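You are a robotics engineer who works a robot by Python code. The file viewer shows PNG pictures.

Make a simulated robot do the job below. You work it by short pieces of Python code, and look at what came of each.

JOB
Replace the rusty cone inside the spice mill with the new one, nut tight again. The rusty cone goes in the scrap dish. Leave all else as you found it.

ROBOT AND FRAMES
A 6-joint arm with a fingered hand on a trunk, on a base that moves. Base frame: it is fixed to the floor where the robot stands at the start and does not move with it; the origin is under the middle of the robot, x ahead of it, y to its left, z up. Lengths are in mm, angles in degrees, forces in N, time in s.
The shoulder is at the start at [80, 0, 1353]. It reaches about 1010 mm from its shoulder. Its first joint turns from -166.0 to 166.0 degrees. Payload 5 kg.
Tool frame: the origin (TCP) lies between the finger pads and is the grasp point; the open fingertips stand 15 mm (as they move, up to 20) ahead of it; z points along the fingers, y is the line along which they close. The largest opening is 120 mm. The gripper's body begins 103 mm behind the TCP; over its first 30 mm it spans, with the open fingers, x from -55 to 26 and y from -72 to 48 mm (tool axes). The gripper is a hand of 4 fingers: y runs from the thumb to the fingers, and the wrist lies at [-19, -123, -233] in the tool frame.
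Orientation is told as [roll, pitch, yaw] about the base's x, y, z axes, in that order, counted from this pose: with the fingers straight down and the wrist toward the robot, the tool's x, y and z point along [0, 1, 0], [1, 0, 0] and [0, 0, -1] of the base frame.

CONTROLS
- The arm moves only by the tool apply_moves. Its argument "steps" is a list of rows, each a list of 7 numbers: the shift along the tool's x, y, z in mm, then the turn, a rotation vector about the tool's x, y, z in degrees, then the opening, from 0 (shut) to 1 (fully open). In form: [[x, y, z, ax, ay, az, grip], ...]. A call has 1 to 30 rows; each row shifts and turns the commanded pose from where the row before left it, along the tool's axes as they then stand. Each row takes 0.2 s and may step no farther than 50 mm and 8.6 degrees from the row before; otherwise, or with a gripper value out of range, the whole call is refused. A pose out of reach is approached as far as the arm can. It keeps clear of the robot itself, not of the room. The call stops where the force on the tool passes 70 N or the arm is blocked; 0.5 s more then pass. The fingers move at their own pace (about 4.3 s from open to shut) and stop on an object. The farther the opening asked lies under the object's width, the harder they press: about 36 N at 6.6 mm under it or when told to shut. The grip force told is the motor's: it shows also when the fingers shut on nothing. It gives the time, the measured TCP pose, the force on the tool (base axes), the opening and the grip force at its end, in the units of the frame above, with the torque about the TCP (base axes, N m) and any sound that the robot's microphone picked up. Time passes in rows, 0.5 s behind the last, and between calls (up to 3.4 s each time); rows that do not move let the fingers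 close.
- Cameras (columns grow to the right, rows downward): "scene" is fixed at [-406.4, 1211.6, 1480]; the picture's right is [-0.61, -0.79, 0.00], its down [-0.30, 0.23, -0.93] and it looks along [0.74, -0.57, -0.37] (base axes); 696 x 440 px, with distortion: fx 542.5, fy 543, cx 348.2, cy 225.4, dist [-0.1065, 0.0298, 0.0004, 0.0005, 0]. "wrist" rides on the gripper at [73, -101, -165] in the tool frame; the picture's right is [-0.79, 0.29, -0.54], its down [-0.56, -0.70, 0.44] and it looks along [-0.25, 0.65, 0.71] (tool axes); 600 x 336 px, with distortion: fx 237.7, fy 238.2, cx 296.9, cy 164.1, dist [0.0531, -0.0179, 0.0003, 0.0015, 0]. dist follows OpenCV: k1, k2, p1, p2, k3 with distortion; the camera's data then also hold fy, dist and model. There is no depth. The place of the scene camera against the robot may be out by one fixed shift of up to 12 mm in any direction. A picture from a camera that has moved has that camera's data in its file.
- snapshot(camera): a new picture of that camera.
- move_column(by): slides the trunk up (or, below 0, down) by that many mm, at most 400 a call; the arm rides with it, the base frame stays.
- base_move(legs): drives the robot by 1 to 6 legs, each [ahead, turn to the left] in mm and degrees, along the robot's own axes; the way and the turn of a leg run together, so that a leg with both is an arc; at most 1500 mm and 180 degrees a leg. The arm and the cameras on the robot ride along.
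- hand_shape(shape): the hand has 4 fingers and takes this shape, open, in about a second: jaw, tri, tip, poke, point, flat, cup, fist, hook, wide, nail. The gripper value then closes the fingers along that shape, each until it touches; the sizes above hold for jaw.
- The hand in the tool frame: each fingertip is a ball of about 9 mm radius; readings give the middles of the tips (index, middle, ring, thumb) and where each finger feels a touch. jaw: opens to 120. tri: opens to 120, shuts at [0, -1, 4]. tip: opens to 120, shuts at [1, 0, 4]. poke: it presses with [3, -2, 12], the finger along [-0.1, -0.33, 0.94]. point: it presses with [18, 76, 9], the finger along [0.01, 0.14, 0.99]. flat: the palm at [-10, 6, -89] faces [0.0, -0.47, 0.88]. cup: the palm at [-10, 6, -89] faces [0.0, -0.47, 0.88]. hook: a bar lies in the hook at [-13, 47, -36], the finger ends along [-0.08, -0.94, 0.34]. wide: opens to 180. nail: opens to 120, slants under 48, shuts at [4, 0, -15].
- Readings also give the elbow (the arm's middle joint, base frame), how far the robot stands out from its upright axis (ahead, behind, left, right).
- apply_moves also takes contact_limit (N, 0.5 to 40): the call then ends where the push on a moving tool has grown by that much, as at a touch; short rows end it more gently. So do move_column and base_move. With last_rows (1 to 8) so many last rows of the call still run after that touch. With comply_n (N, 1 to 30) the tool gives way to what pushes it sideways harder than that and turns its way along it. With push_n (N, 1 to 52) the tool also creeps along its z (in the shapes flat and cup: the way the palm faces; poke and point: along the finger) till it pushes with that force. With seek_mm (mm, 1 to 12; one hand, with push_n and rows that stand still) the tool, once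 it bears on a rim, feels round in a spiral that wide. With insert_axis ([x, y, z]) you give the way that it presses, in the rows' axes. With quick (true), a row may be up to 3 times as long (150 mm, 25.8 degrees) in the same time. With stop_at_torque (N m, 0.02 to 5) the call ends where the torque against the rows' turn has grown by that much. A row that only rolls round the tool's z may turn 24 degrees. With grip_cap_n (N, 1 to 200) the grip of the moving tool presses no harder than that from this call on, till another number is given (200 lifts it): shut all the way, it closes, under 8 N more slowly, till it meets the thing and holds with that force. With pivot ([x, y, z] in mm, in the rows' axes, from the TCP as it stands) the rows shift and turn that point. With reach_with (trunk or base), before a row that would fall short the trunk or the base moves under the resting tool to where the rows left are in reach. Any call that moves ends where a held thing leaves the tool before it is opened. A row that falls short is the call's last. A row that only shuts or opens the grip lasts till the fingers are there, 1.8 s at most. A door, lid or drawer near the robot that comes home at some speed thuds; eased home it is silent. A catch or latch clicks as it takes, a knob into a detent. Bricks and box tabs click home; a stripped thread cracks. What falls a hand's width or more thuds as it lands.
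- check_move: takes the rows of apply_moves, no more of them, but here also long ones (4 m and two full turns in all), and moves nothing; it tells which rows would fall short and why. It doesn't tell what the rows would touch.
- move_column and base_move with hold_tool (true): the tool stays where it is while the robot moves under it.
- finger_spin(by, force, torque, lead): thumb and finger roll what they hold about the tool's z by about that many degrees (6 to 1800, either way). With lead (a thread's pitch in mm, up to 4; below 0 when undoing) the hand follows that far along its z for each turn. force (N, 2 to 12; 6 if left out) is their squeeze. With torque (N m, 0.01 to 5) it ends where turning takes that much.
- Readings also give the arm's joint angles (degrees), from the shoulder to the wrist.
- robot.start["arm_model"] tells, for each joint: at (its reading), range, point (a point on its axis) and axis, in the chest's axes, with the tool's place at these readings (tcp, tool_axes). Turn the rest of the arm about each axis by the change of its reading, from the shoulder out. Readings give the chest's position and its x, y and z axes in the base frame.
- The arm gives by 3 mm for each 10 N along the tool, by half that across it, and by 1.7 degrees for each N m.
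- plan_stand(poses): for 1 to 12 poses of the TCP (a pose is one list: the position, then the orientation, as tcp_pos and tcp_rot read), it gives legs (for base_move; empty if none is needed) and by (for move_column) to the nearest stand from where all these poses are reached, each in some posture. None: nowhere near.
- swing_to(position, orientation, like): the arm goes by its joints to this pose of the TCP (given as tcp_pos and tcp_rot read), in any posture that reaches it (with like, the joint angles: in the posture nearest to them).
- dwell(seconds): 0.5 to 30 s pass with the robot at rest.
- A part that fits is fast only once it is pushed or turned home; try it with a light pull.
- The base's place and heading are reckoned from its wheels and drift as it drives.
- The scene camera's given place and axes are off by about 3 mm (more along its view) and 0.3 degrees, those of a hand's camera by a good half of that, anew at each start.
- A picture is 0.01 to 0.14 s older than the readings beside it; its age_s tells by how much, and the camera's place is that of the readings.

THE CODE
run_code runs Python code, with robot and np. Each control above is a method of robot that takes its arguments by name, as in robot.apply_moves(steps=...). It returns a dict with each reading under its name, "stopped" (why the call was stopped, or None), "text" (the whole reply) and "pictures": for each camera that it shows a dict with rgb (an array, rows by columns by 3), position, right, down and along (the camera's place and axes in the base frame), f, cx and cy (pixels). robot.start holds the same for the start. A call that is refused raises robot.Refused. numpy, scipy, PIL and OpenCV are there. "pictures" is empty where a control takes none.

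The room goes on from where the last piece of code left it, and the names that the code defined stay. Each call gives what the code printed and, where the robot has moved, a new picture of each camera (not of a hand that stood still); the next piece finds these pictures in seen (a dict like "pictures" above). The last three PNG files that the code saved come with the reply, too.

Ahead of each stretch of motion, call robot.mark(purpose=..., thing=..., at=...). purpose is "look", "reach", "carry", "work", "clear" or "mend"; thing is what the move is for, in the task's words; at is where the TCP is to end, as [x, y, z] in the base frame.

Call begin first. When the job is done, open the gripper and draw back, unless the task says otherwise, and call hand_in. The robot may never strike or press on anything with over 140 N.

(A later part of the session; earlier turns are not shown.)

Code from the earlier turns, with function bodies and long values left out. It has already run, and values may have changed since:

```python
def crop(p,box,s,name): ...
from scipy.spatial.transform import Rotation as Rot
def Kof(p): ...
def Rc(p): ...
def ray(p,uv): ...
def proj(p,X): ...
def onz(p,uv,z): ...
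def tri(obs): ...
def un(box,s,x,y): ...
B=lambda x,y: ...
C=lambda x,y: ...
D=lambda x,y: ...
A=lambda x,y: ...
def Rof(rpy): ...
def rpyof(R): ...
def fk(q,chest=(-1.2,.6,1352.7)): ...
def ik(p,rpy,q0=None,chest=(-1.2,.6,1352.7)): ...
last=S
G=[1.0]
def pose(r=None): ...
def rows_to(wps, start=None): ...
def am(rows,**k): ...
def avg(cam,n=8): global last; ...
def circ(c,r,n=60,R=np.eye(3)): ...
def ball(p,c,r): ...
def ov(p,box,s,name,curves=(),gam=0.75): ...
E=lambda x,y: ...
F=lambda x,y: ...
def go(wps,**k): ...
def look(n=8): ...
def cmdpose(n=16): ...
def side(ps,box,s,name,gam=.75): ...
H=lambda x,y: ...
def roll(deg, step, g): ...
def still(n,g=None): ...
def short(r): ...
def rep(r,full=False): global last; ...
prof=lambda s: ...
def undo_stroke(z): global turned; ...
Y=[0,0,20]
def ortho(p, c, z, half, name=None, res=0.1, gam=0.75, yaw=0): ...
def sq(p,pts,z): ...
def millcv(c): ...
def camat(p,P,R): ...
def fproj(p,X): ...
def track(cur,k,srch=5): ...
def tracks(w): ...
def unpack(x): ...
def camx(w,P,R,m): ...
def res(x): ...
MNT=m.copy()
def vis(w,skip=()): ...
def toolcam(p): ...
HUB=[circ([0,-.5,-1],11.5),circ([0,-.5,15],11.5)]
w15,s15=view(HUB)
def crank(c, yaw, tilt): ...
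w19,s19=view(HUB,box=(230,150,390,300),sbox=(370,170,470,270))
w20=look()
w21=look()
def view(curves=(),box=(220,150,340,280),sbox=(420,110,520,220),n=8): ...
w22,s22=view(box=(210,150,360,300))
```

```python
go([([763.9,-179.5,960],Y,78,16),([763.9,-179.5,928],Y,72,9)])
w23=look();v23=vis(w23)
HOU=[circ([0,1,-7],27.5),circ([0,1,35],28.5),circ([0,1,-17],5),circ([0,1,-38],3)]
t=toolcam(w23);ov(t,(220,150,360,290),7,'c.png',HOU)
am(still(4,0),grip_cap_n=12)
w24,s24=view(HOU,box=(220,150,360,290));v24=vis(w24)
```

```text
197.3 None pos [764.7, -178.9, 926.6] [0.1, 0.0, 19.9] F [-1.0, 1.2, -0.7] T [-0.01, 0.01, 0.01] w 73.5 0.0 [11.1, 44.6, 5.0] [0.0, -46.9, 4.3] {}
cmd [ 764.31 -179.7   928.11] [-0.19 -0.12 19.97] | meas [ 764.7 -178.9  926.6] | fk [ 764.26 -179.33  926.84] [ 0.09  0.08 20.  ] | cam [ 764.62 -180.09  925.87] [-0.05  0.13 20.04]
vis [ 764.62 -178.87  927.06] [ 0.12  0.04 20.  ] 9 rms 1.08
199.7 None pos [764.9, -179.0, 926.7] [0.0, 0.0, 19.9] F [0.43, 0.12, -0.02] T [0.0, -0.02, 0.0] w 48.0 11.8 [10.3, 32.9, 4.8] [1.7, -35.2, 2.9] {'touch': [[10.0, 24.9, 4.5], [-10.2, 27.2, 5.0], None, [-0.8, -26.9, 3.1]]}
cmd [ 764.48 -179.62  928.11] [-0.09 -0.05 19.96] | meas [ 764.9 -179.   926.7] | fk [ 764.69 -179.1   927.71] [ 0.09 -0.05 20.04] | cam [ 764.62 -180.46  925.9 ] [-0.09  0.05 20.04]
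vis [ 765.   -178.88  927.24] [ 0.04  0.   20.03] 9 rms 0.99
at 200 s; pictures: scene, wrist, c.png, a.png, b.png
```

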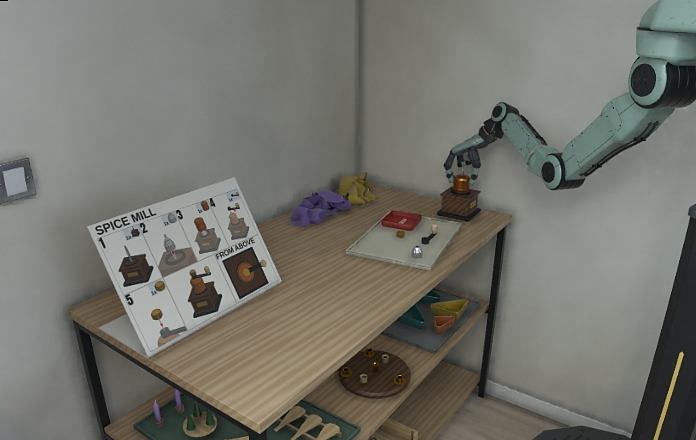

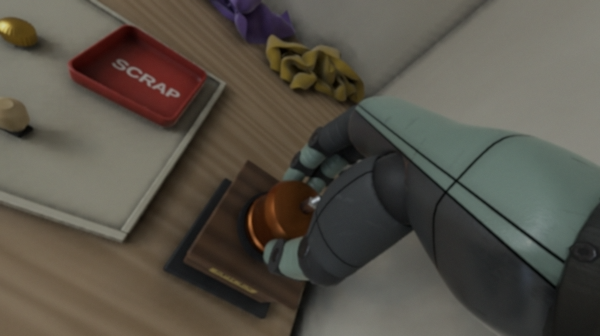

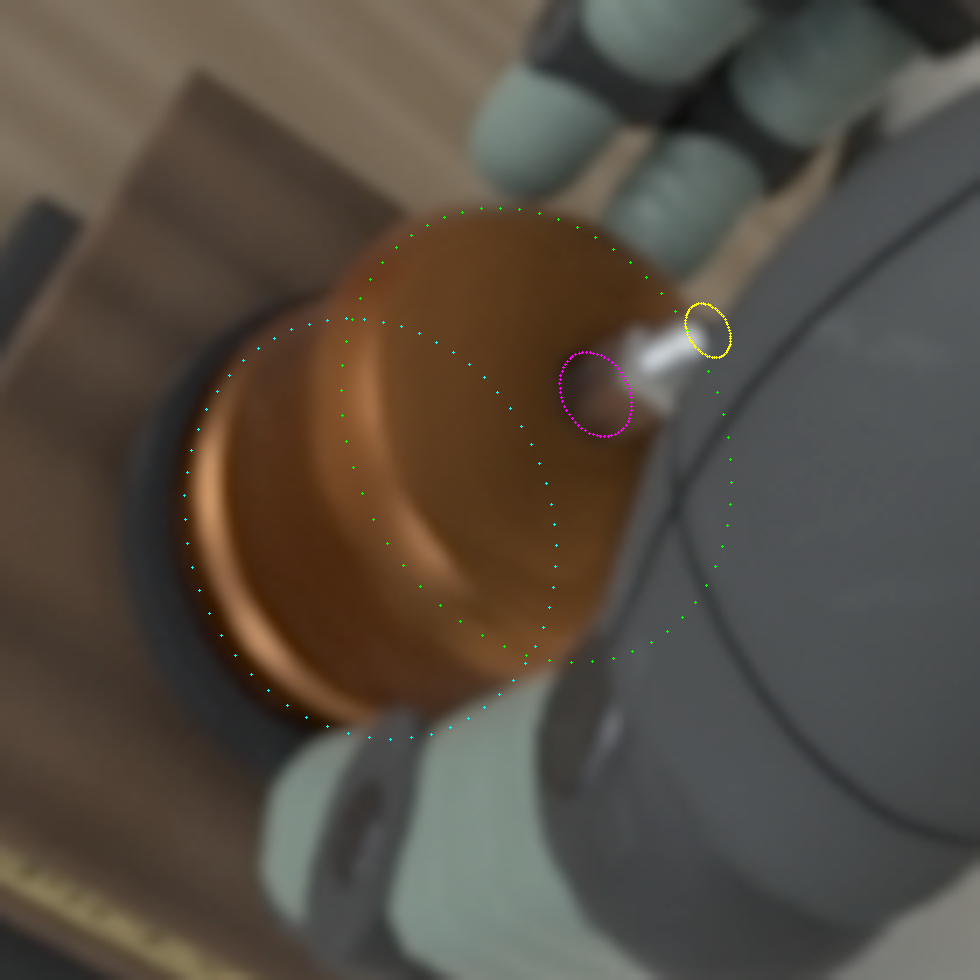

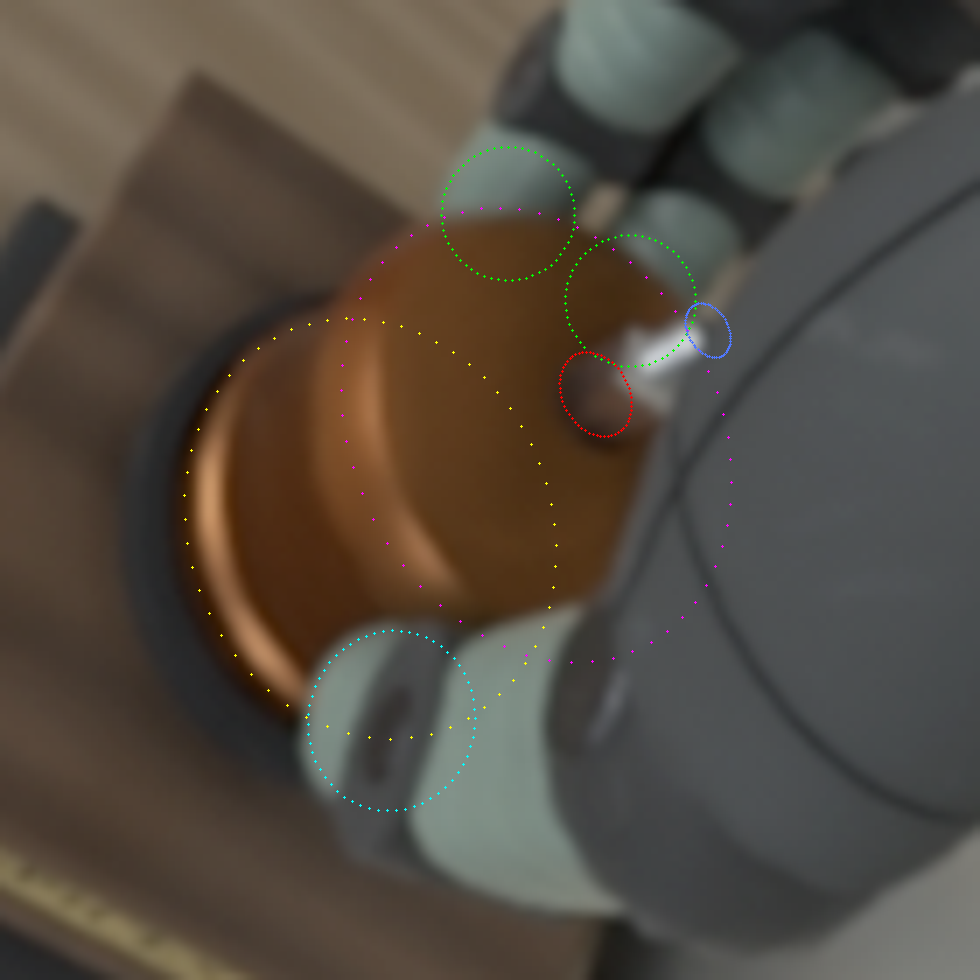

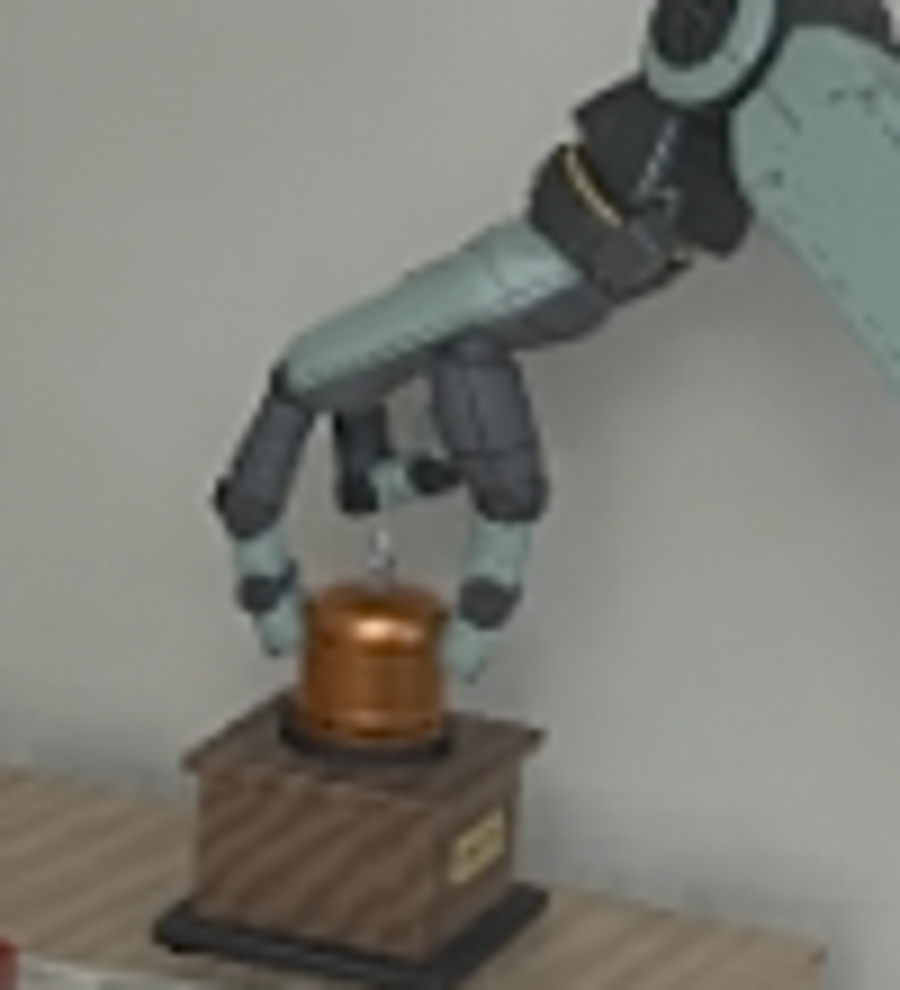

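```python
robot.mark(purpose='carry',thing='housing',at=[718,-22,855])
r=am([[0,0,-4.5,0,0,0,0]]*6,contact_limit=8)
if not r['stopped']:
    am([[0,0,-12,0,0,0,0]]*6)
w25,s25=view(HOU,box=(210,150,350,290));v25=vis(w25)
```

```text
201.3 None pos [764.0, -179.2, 954.7] [0.0, 0.0, 19.9] F [0.6, -0.6, -2.7] T [0.01, 0.05, 0.0] w 48.2 11.9 [10.3, 32.9, 4.8] [1.7, -35.2, 2.9] {'touch': [[9.6, 25.9, 4.7], [-10.3, 27.3, 5.7], None, [-0.3, -26.4, 2.3]]}
202.8 None pos [765.7, -177.4, 1026.8] [0.0, 0.0, 19.9] F [-0.8, -0.5, -1.0] T [-0.02, -0.01, -0.01] w 47.9 12.0 [10.3, 32.9, 4.8] [1.7, -35.2, 2.9] {'touch': [[9.8, 26.4, 4.8], [-10.0, 27.7, 4.5], None, [-1.1, -27.4, 3.3]]}
cmd [ 764.19 -179.4  1026.78] [-0.1  -0.06 19.94] | meas [ 765.7 -177.4 1026.8] | fk [ 764.66 -178.43 1027.27] [ 0.    0.02 20.04] | cam [ 765.02 -178.96 1025.1 ] [-0.04 -0.05 19.96]
vis [ 764.62 -178.34 1026.66] [-0.05 -0.   19.96] 11 rms 0.75
at 203 s; pictures: scene, wrist, a.png, b.png
```

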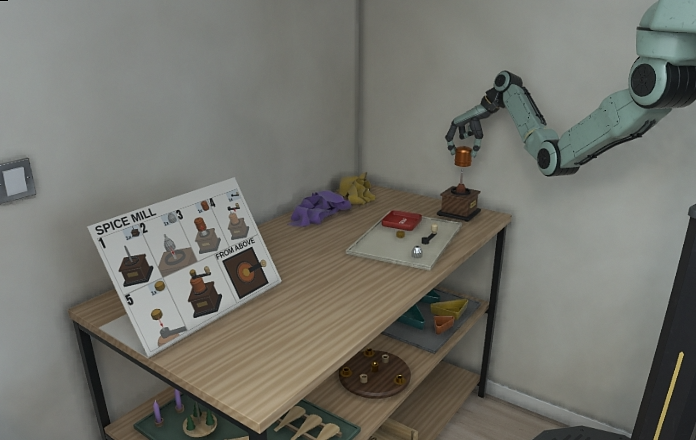

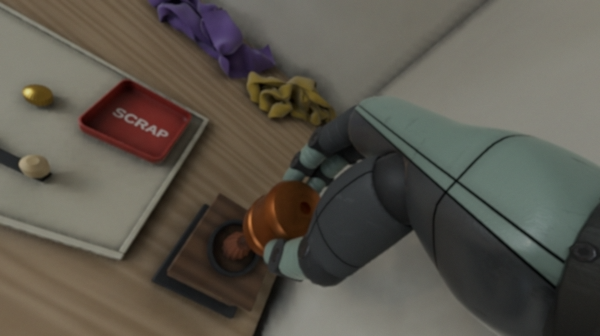

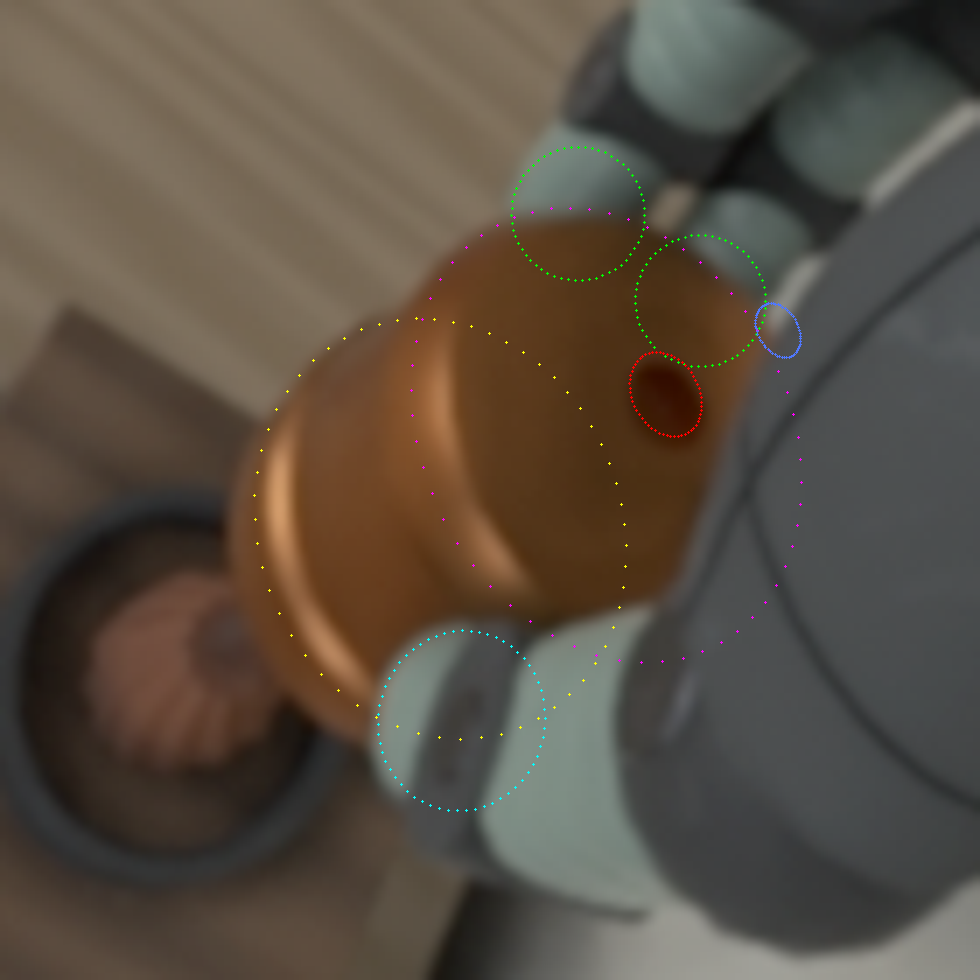

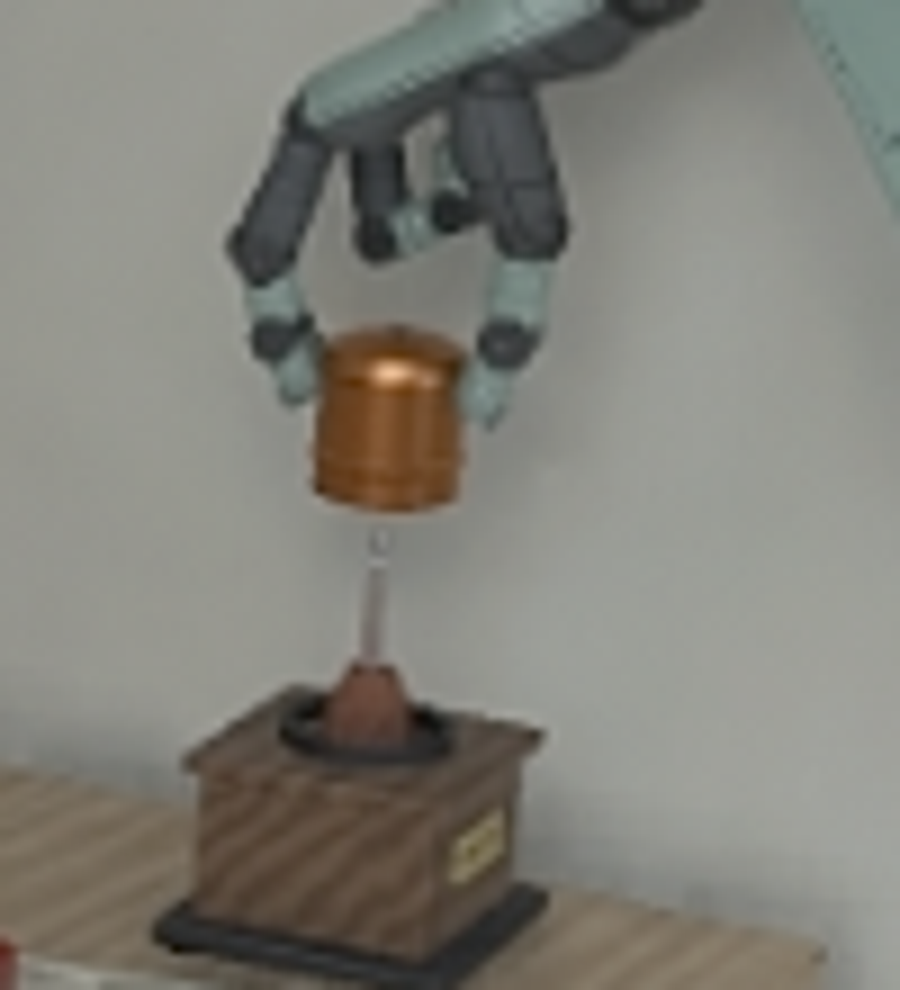

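```python
print(onz(v25,(34,166),836))
go([([755,-140,1028],Y,0,22),([730,-55,990],Y,0,35),([717,-19,930],Y,0,35),([717,-19,890],Y,0,20),([717,-19,866],Y,0,12)])
go([([717,-19,846],Y,0,2.5)],contact_limit=3.0)
w26,s26=view(HOU,box=(210,150,350,290),sbox=(380,160,480,260))
```

```text
[676.48  38.04 836.  ]
205.5 None pos [717.7, -18.3, 864.6] [0.1, 0.1, 19.9] F [0.2, 0.5, -3.0] T [0.0, -0.03, 0.0] w 47.9 12.1 [10.3, 32.9, 4.8] [1.7, -35.2, 2.9] {'touch': [[10.1, 26.0, 4.9], [-9.5, 27.4, 5.5], None, [-1.1, -27.8, 3.1]]}
207.6 stopped in row 8: the force on the tool changed by as much as was asked; the commanded pose now lies on the row's line, as far along as the tool got pos [717.3, -18.4, 854.2] [0.0, 0.0, 19.9] F [0.9, -0.2, -1.2] T [0.03, -0.01, 0.01] w 47.8 12.3 [11.0, 33.0, 5.4] [1.7, -35.2, 2.9] {'touch': [[9.9, 25.8, 3.9], [-9.8, 25.6, 5.0], None, [-1.0, -28.3, 2.9]], 'stopped in row 8': "the force on the tool changed by as much as was asked; the commanded pose now lies on the row's line, as far along as the tool got"}
cmd [717.09 -18.84 854.58] [-0.05  0.01 19.96] | meas [717.3 -18.4 854.2] | fk [717.81 -18.81 854.87] [ 0.02 -0.11 20.  ] | cam [717.92 -18.06 852.3 ] [-0.09 -0.   19.96]
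at 208 s; pictures: scene, wrist, a.png, b.png
```

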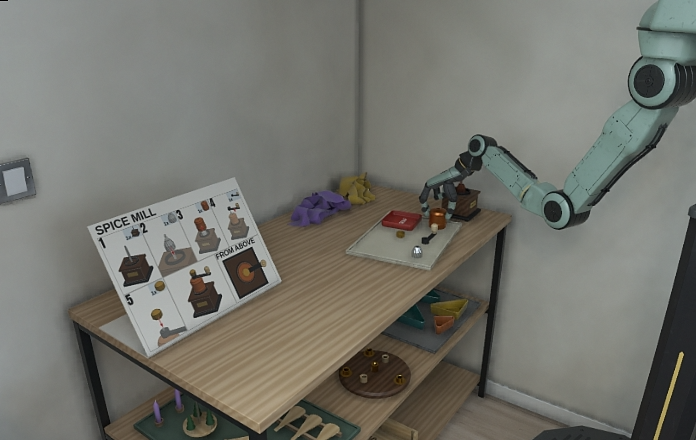

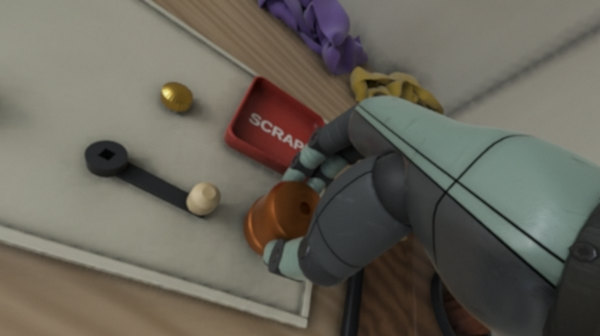

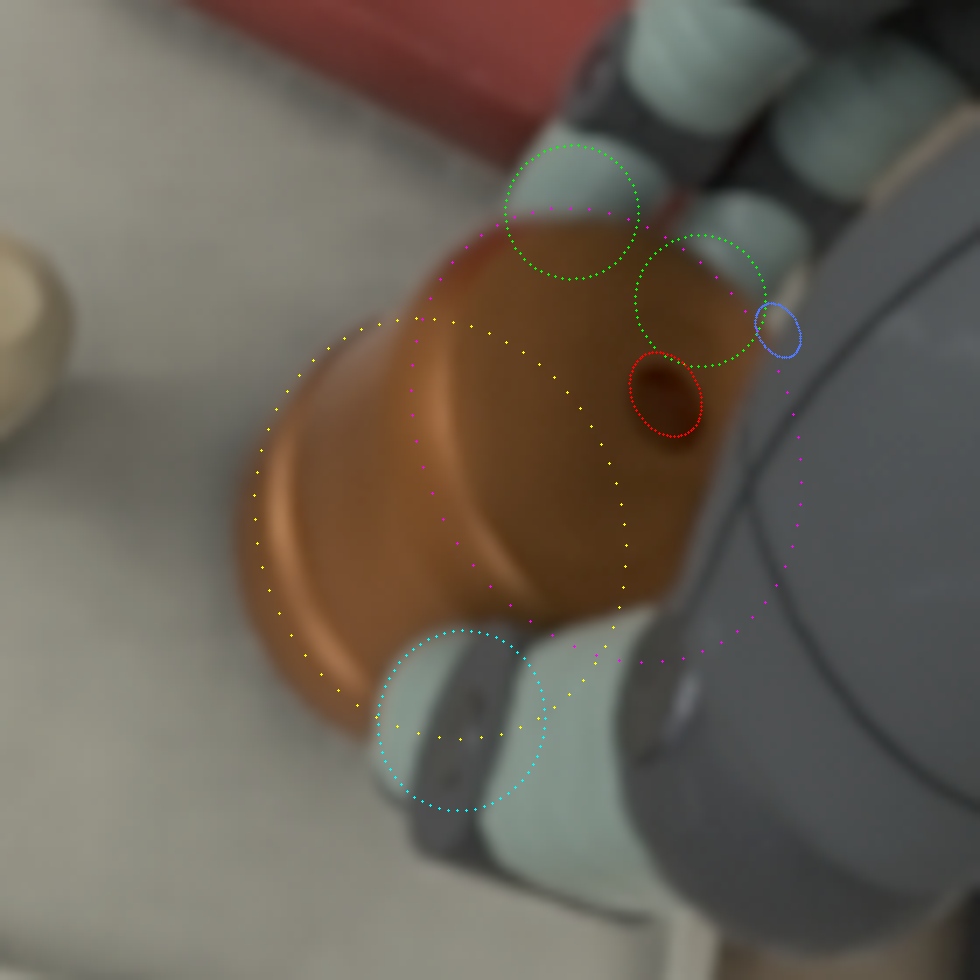

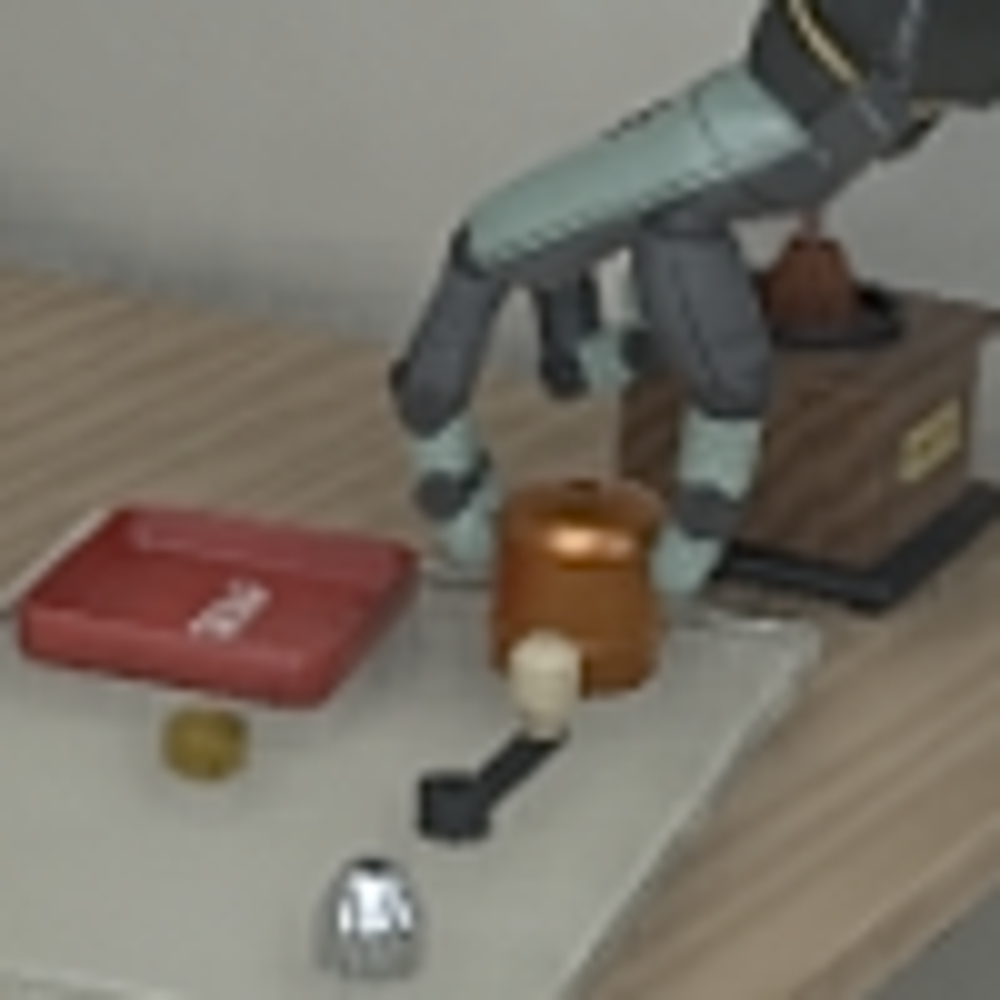

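```python
robot.mark(purpose='clear',thing='housing',at=[717,-19,900])
am(still(1,70/120))
w27=look()
robot.mark(purpose='reach',thing='rusty cone',at=[764,-179.5,903])
go([([717,-19,895],Y,70,14),([725,-45,950],Y,60,32),([752,-140,990],Y,50,36),([763.7,-179.6,988],Y,46,15),([763.7,-179.6,950],Y,46,13)])
w28,s28=view(box=(210,150,350,290));v28=vis(w28)
cc=np.array([597.2,193,809.3])
def conecv(c): return [circ(c+[0,0,h],r) for h,r in((0,17),(10,16.5),(20,13.5),(30,9.5))]
v19=dict(w19);v19.update(camx(w19,w19['P'],w19['R'],MNT))
ov(v19,(130,130,215,210),12,'c.png',conecv(cc))
```

```text
209.1 None pos [717.3, -18.4, 854.0] [0.0, 0.0, 19.9] F [0.17, 0.21, 0.0] T [0.01, -0.02, 0.01] w 69.5 0.1 [12.0, 43.4, 4.7] [-0.3, -44.7, 4.4] {}
cmd [717.29 -18.56 854.85] [-0.05 -0.01 19.99] | meas [717.3 -18.4 854. ] | fk [717.13 -19.15 853.92] [ 0.02  0.11 19.99] | cam [718.02 -18.06 852.3 ] [-0.09  0.05 19.96]
212.3 None pos [764.0, -179.2, 950.0] [0.1, 0.0, 19.9] F [0.7, 0.0, 0.0] T [0.02, 0.02, -0.04] w 46.8 0.0 [10.7, 32.0, 4.9] [0.0, -34.1, 3.4] {}
cmd [ 763.12 -179.34  949.38] [-0.03 -0.04 20.02] | meas [ 764.  -179.2  950. ] | fk [ 764.05 -180.32  949.15] [ 0.13  0.06 20.04] | cam [ 764.42 -179.19  948.37] [-0.12  0.04 20.04]
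vis [ 764.63 -179.3   949.45] [ 0.08  0.06 20.05] 9 rms 0.85
at 212 s; pictures: scene, wrist, a.png, b.png, c.png
```

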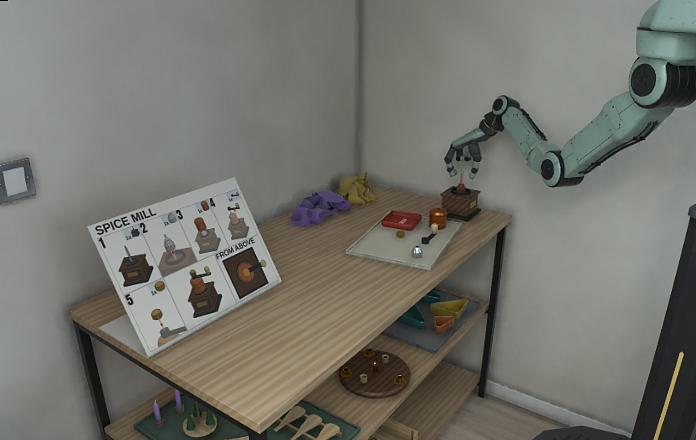

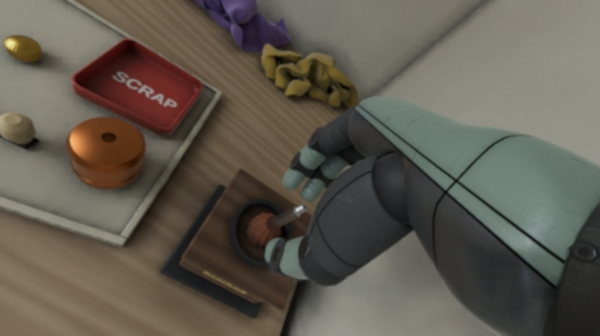

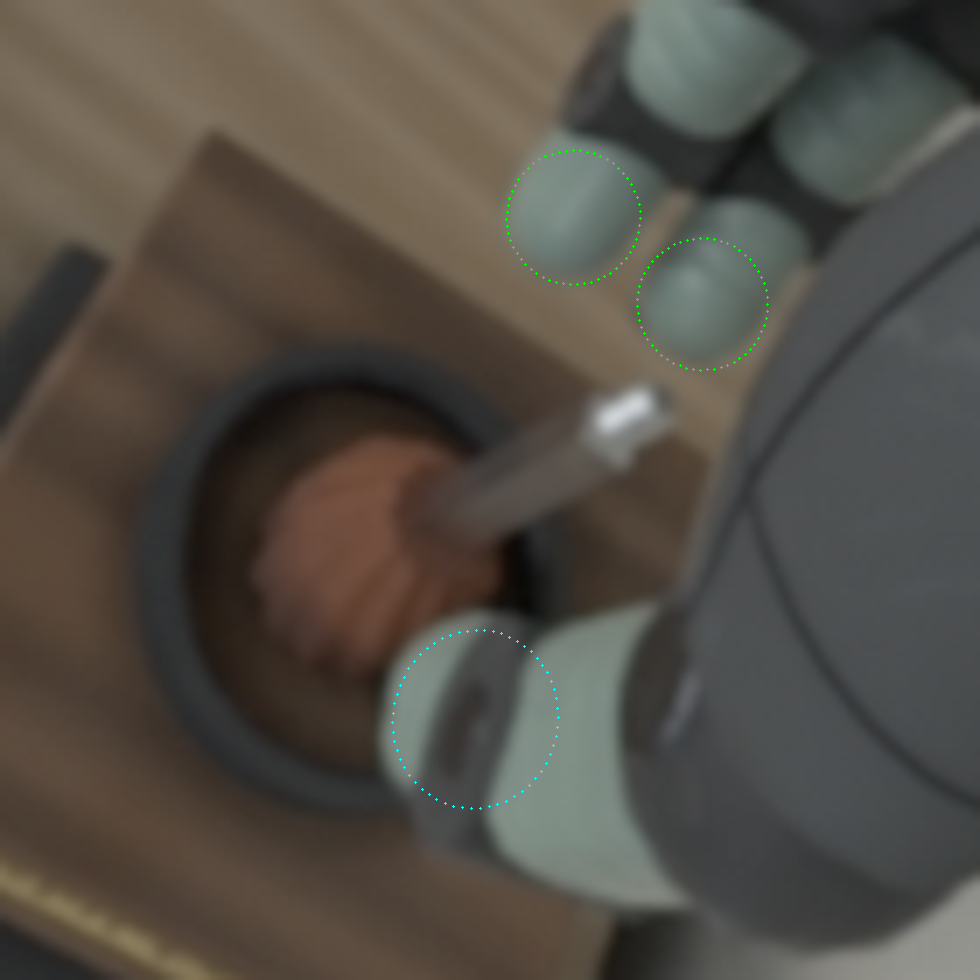

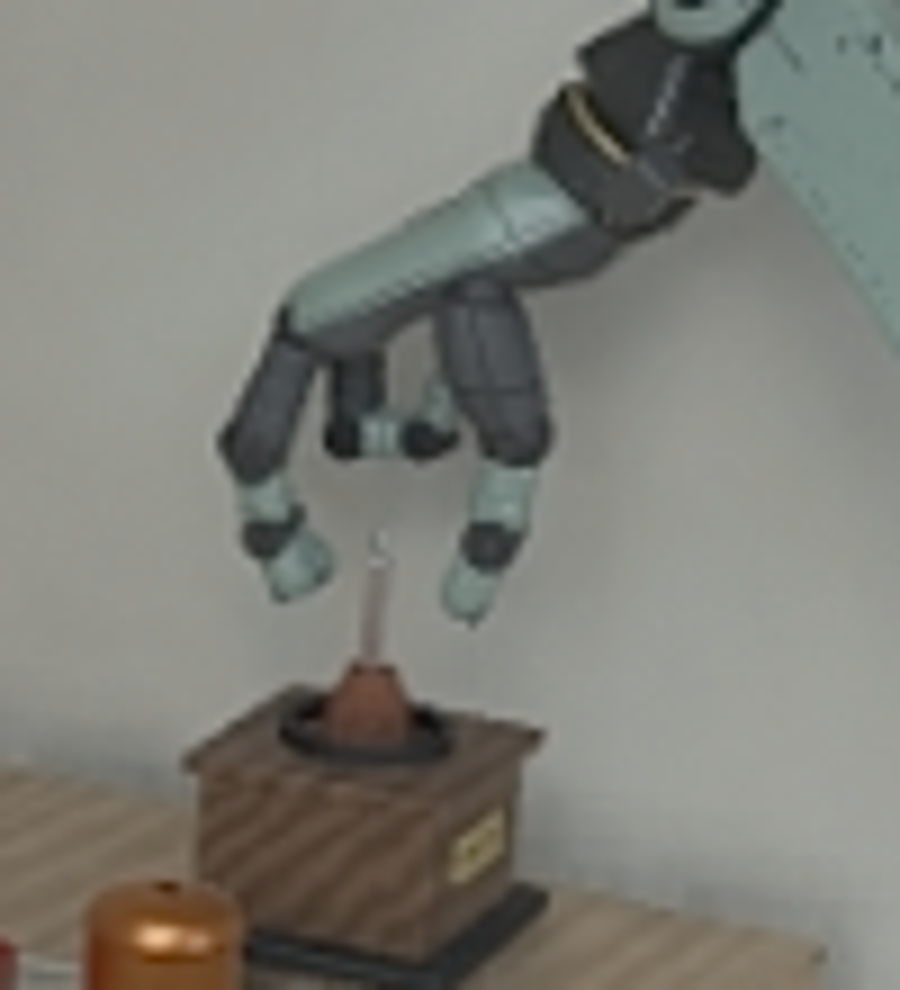

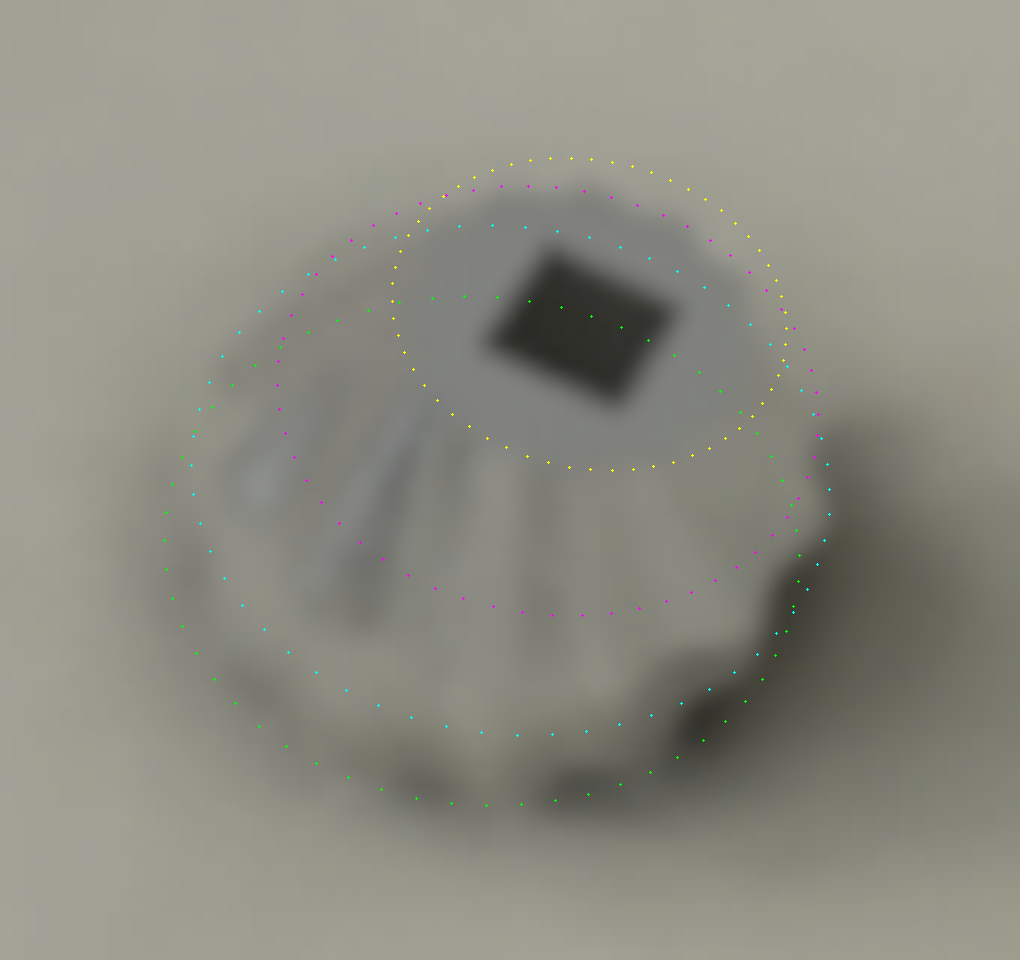

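```python
def sqr(c,a,yaw,n=10):
    k=np.array([[1,1],[-1,1],[-1,-1],[1,-1],[1,1]])*a/2;pts=np.concatenate([np.linspace(k[i],k[i+1],n) for i in range(4)])
    return np.array(c)+np.c_[pts,np.zeros(len(pts))]@Rot.from_euler('z',yaw,degrees=True).as_matrix().T
SH=np.array([764.7,-179.3,0])
def shaftcv(c): return [sqr(c+[0,0,956],6.4,19.5),circ(c+[0,0,965],3,20),sqr(c+[0,0,911.5],6.4,19.5),np.r_[circ(c+[0,0,888],28.5),circ(c+[0,0,888],33.5)],circ(c+[0,0,911.5],9),circ(c+[0,0,882],16.5)]
ov(v28,(220,185,315,275),11,'a.png',shaftcv(SH),gam=.6)
ov(v28,(280,195,312,227),30,'b.png',shaftcv(SH),gam=.6)
ov(v23,(290,185,330,220),25,'c.png',shaftcv(SH)[:2],gam=.6)
```

```text
at 212 s; pictures: a.png, b.png, c.png
```

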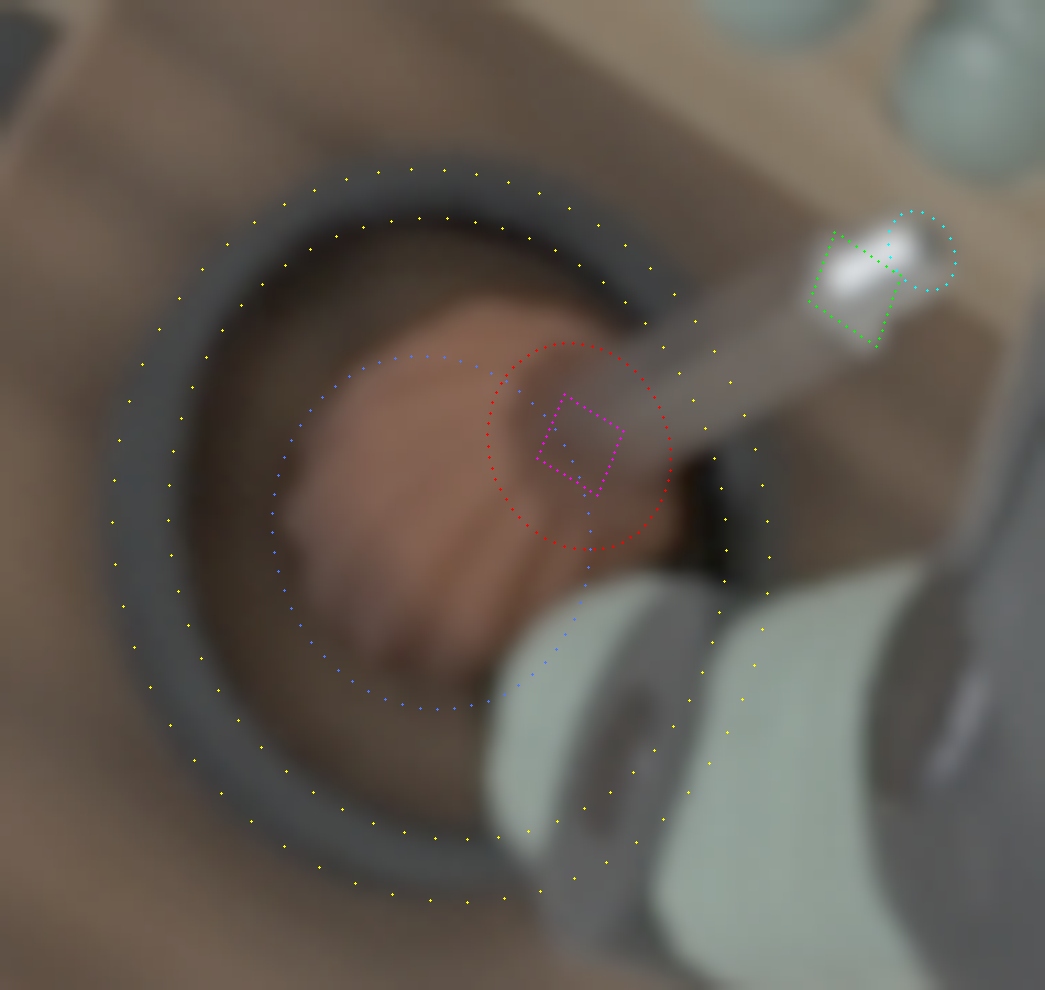

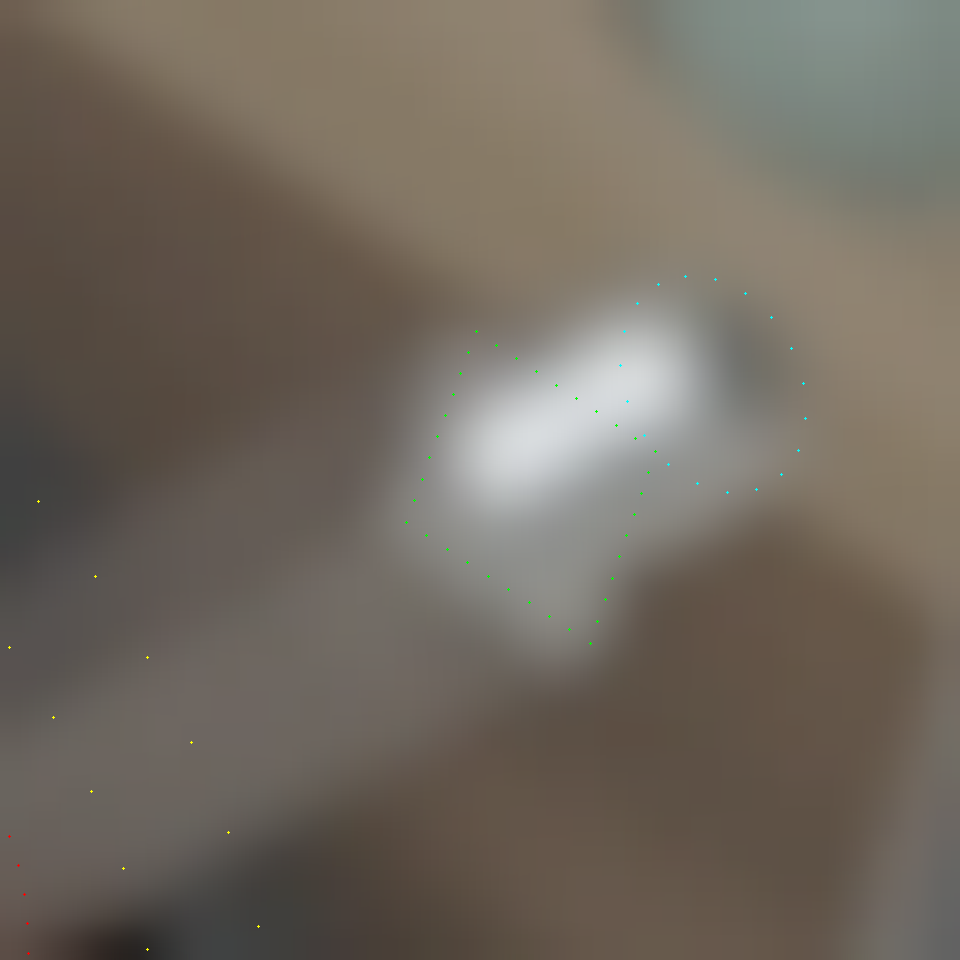

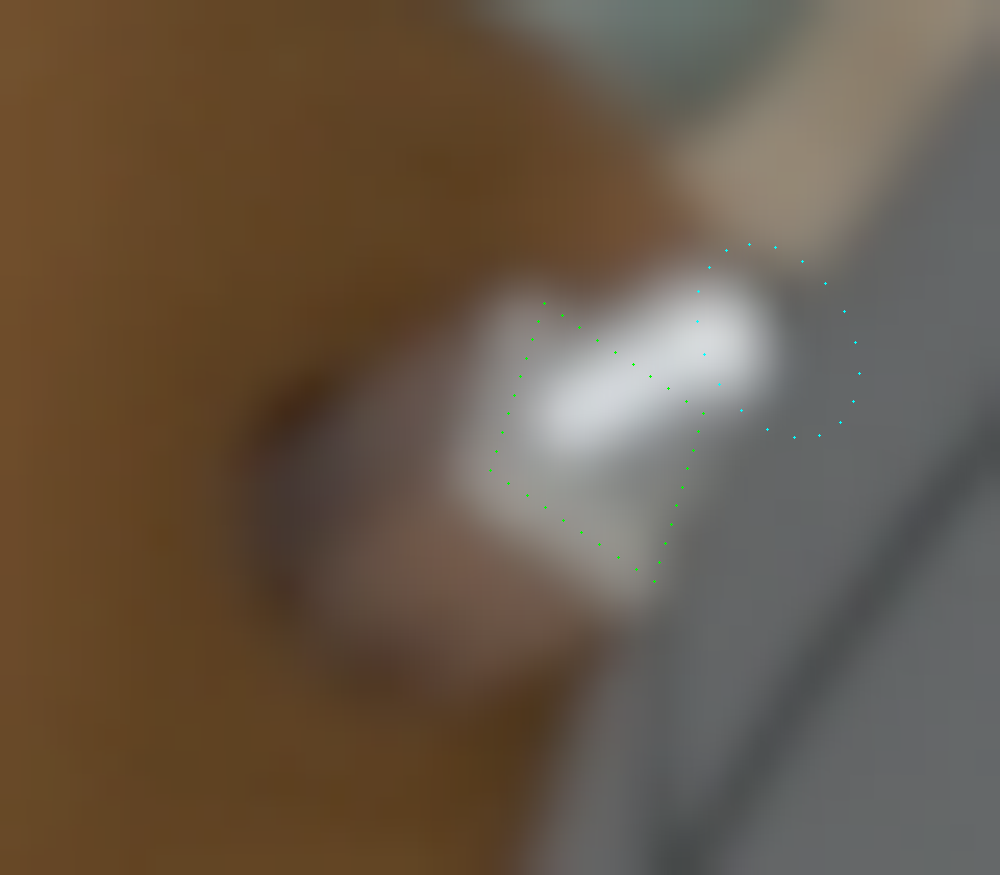

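```python
def rel(w,target,step,gm=None,rpy=None,**k):
    # go from the picture-based pose to the target
    P=w.get('Pv',w['P']);R=w.get('Rv',w['R']);return am(rows_to([(target,rpy,gm,step)],(P,R)),**k)
rel(w28,[763.7,-179.5,912],13,40)
am([[0,0,2.5,0,0,0,G[0]]]*3,contact_limit=2.5)
w29=look();v29=vis(w29)
CON=[circ([0,1,-7.5],8.5),circ([0,1,22],16),circ([0,1,10],16)]
ov(toolcam(w29),(220,150,360,290),7,'c.png',CON)
am(still(4,0),grip_cap_n=10)
w30,s30=view(CON,box=(220,150,360,290));v30=vis(w30)
```

```text
213.4 None pos [762.2, -180.9, 911.0] [0.1, 0.0, 19.9] F [-0.3, -0.4, -0.1] T [0.0, 0.0, 0.02] w 40.3 0.0 [10.7, 29.1, 5.4] [0.7, -28.6, 2.6] {}
214.5 None pos [762.2, -178.6, 903.4] [0.1, 0.0, 19.9] F [-0.3, -0.9, 0.0] T [-0.05, -0.03, 0.02] w 38.9 0.1 [10.7, 29.1, 5.4] [0.7, -29.9, 4.5] {'touch': [[15.9, 30.6, 15.7], None, None, None]}
cmd [ 762.43 -179.69  904.69] [ 0.01  0.02 19.95] | meas [ 762.2 -178.6  903.4] | fk [ 760.85 -179.33  903.53] [ 0.12  0.09 19.97] | cam [ 761.52 -178.49  901.47] [ 0.   -0.09 19.96]
vis [ 762.28 -178.36  904.1 ] [ 0.13  0.02 20.05] 9 rms 1.07
216.6 None pos [761.1, -177.9, 905.3] [0.0, -0.1, 19.9] F [1.07, 0.9, 1.27] T [0.04, -0.05, -0.02] w 25.6 9.8 [10.6, 19.8, 3.6] [1.1, -18.0, 1.7] {'touch': [[8.3, 14.5, 7.9], [-10.0, 17.2, 6.1], None, [-1.2, -11.6, 6.2]]}
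cmd [ 761.91 -180.06  904.31] [-0.01 -0.02 19.92] | meas [ 761.1 -177.9  905.3] | fk [ 762.25 -177.73  905.63] [ 0.06 -0.12 20.1 ] | cam [ 761.09 -178.56  903.78] [-0.16 -0.04 20.08]
vis [ 762.62 -177.39  905.32] [ 0.05 -0.07 20.07] 9 rms 1.17
at 217 s; pictures: scene, wrist, c.png, a.png, b.png
```

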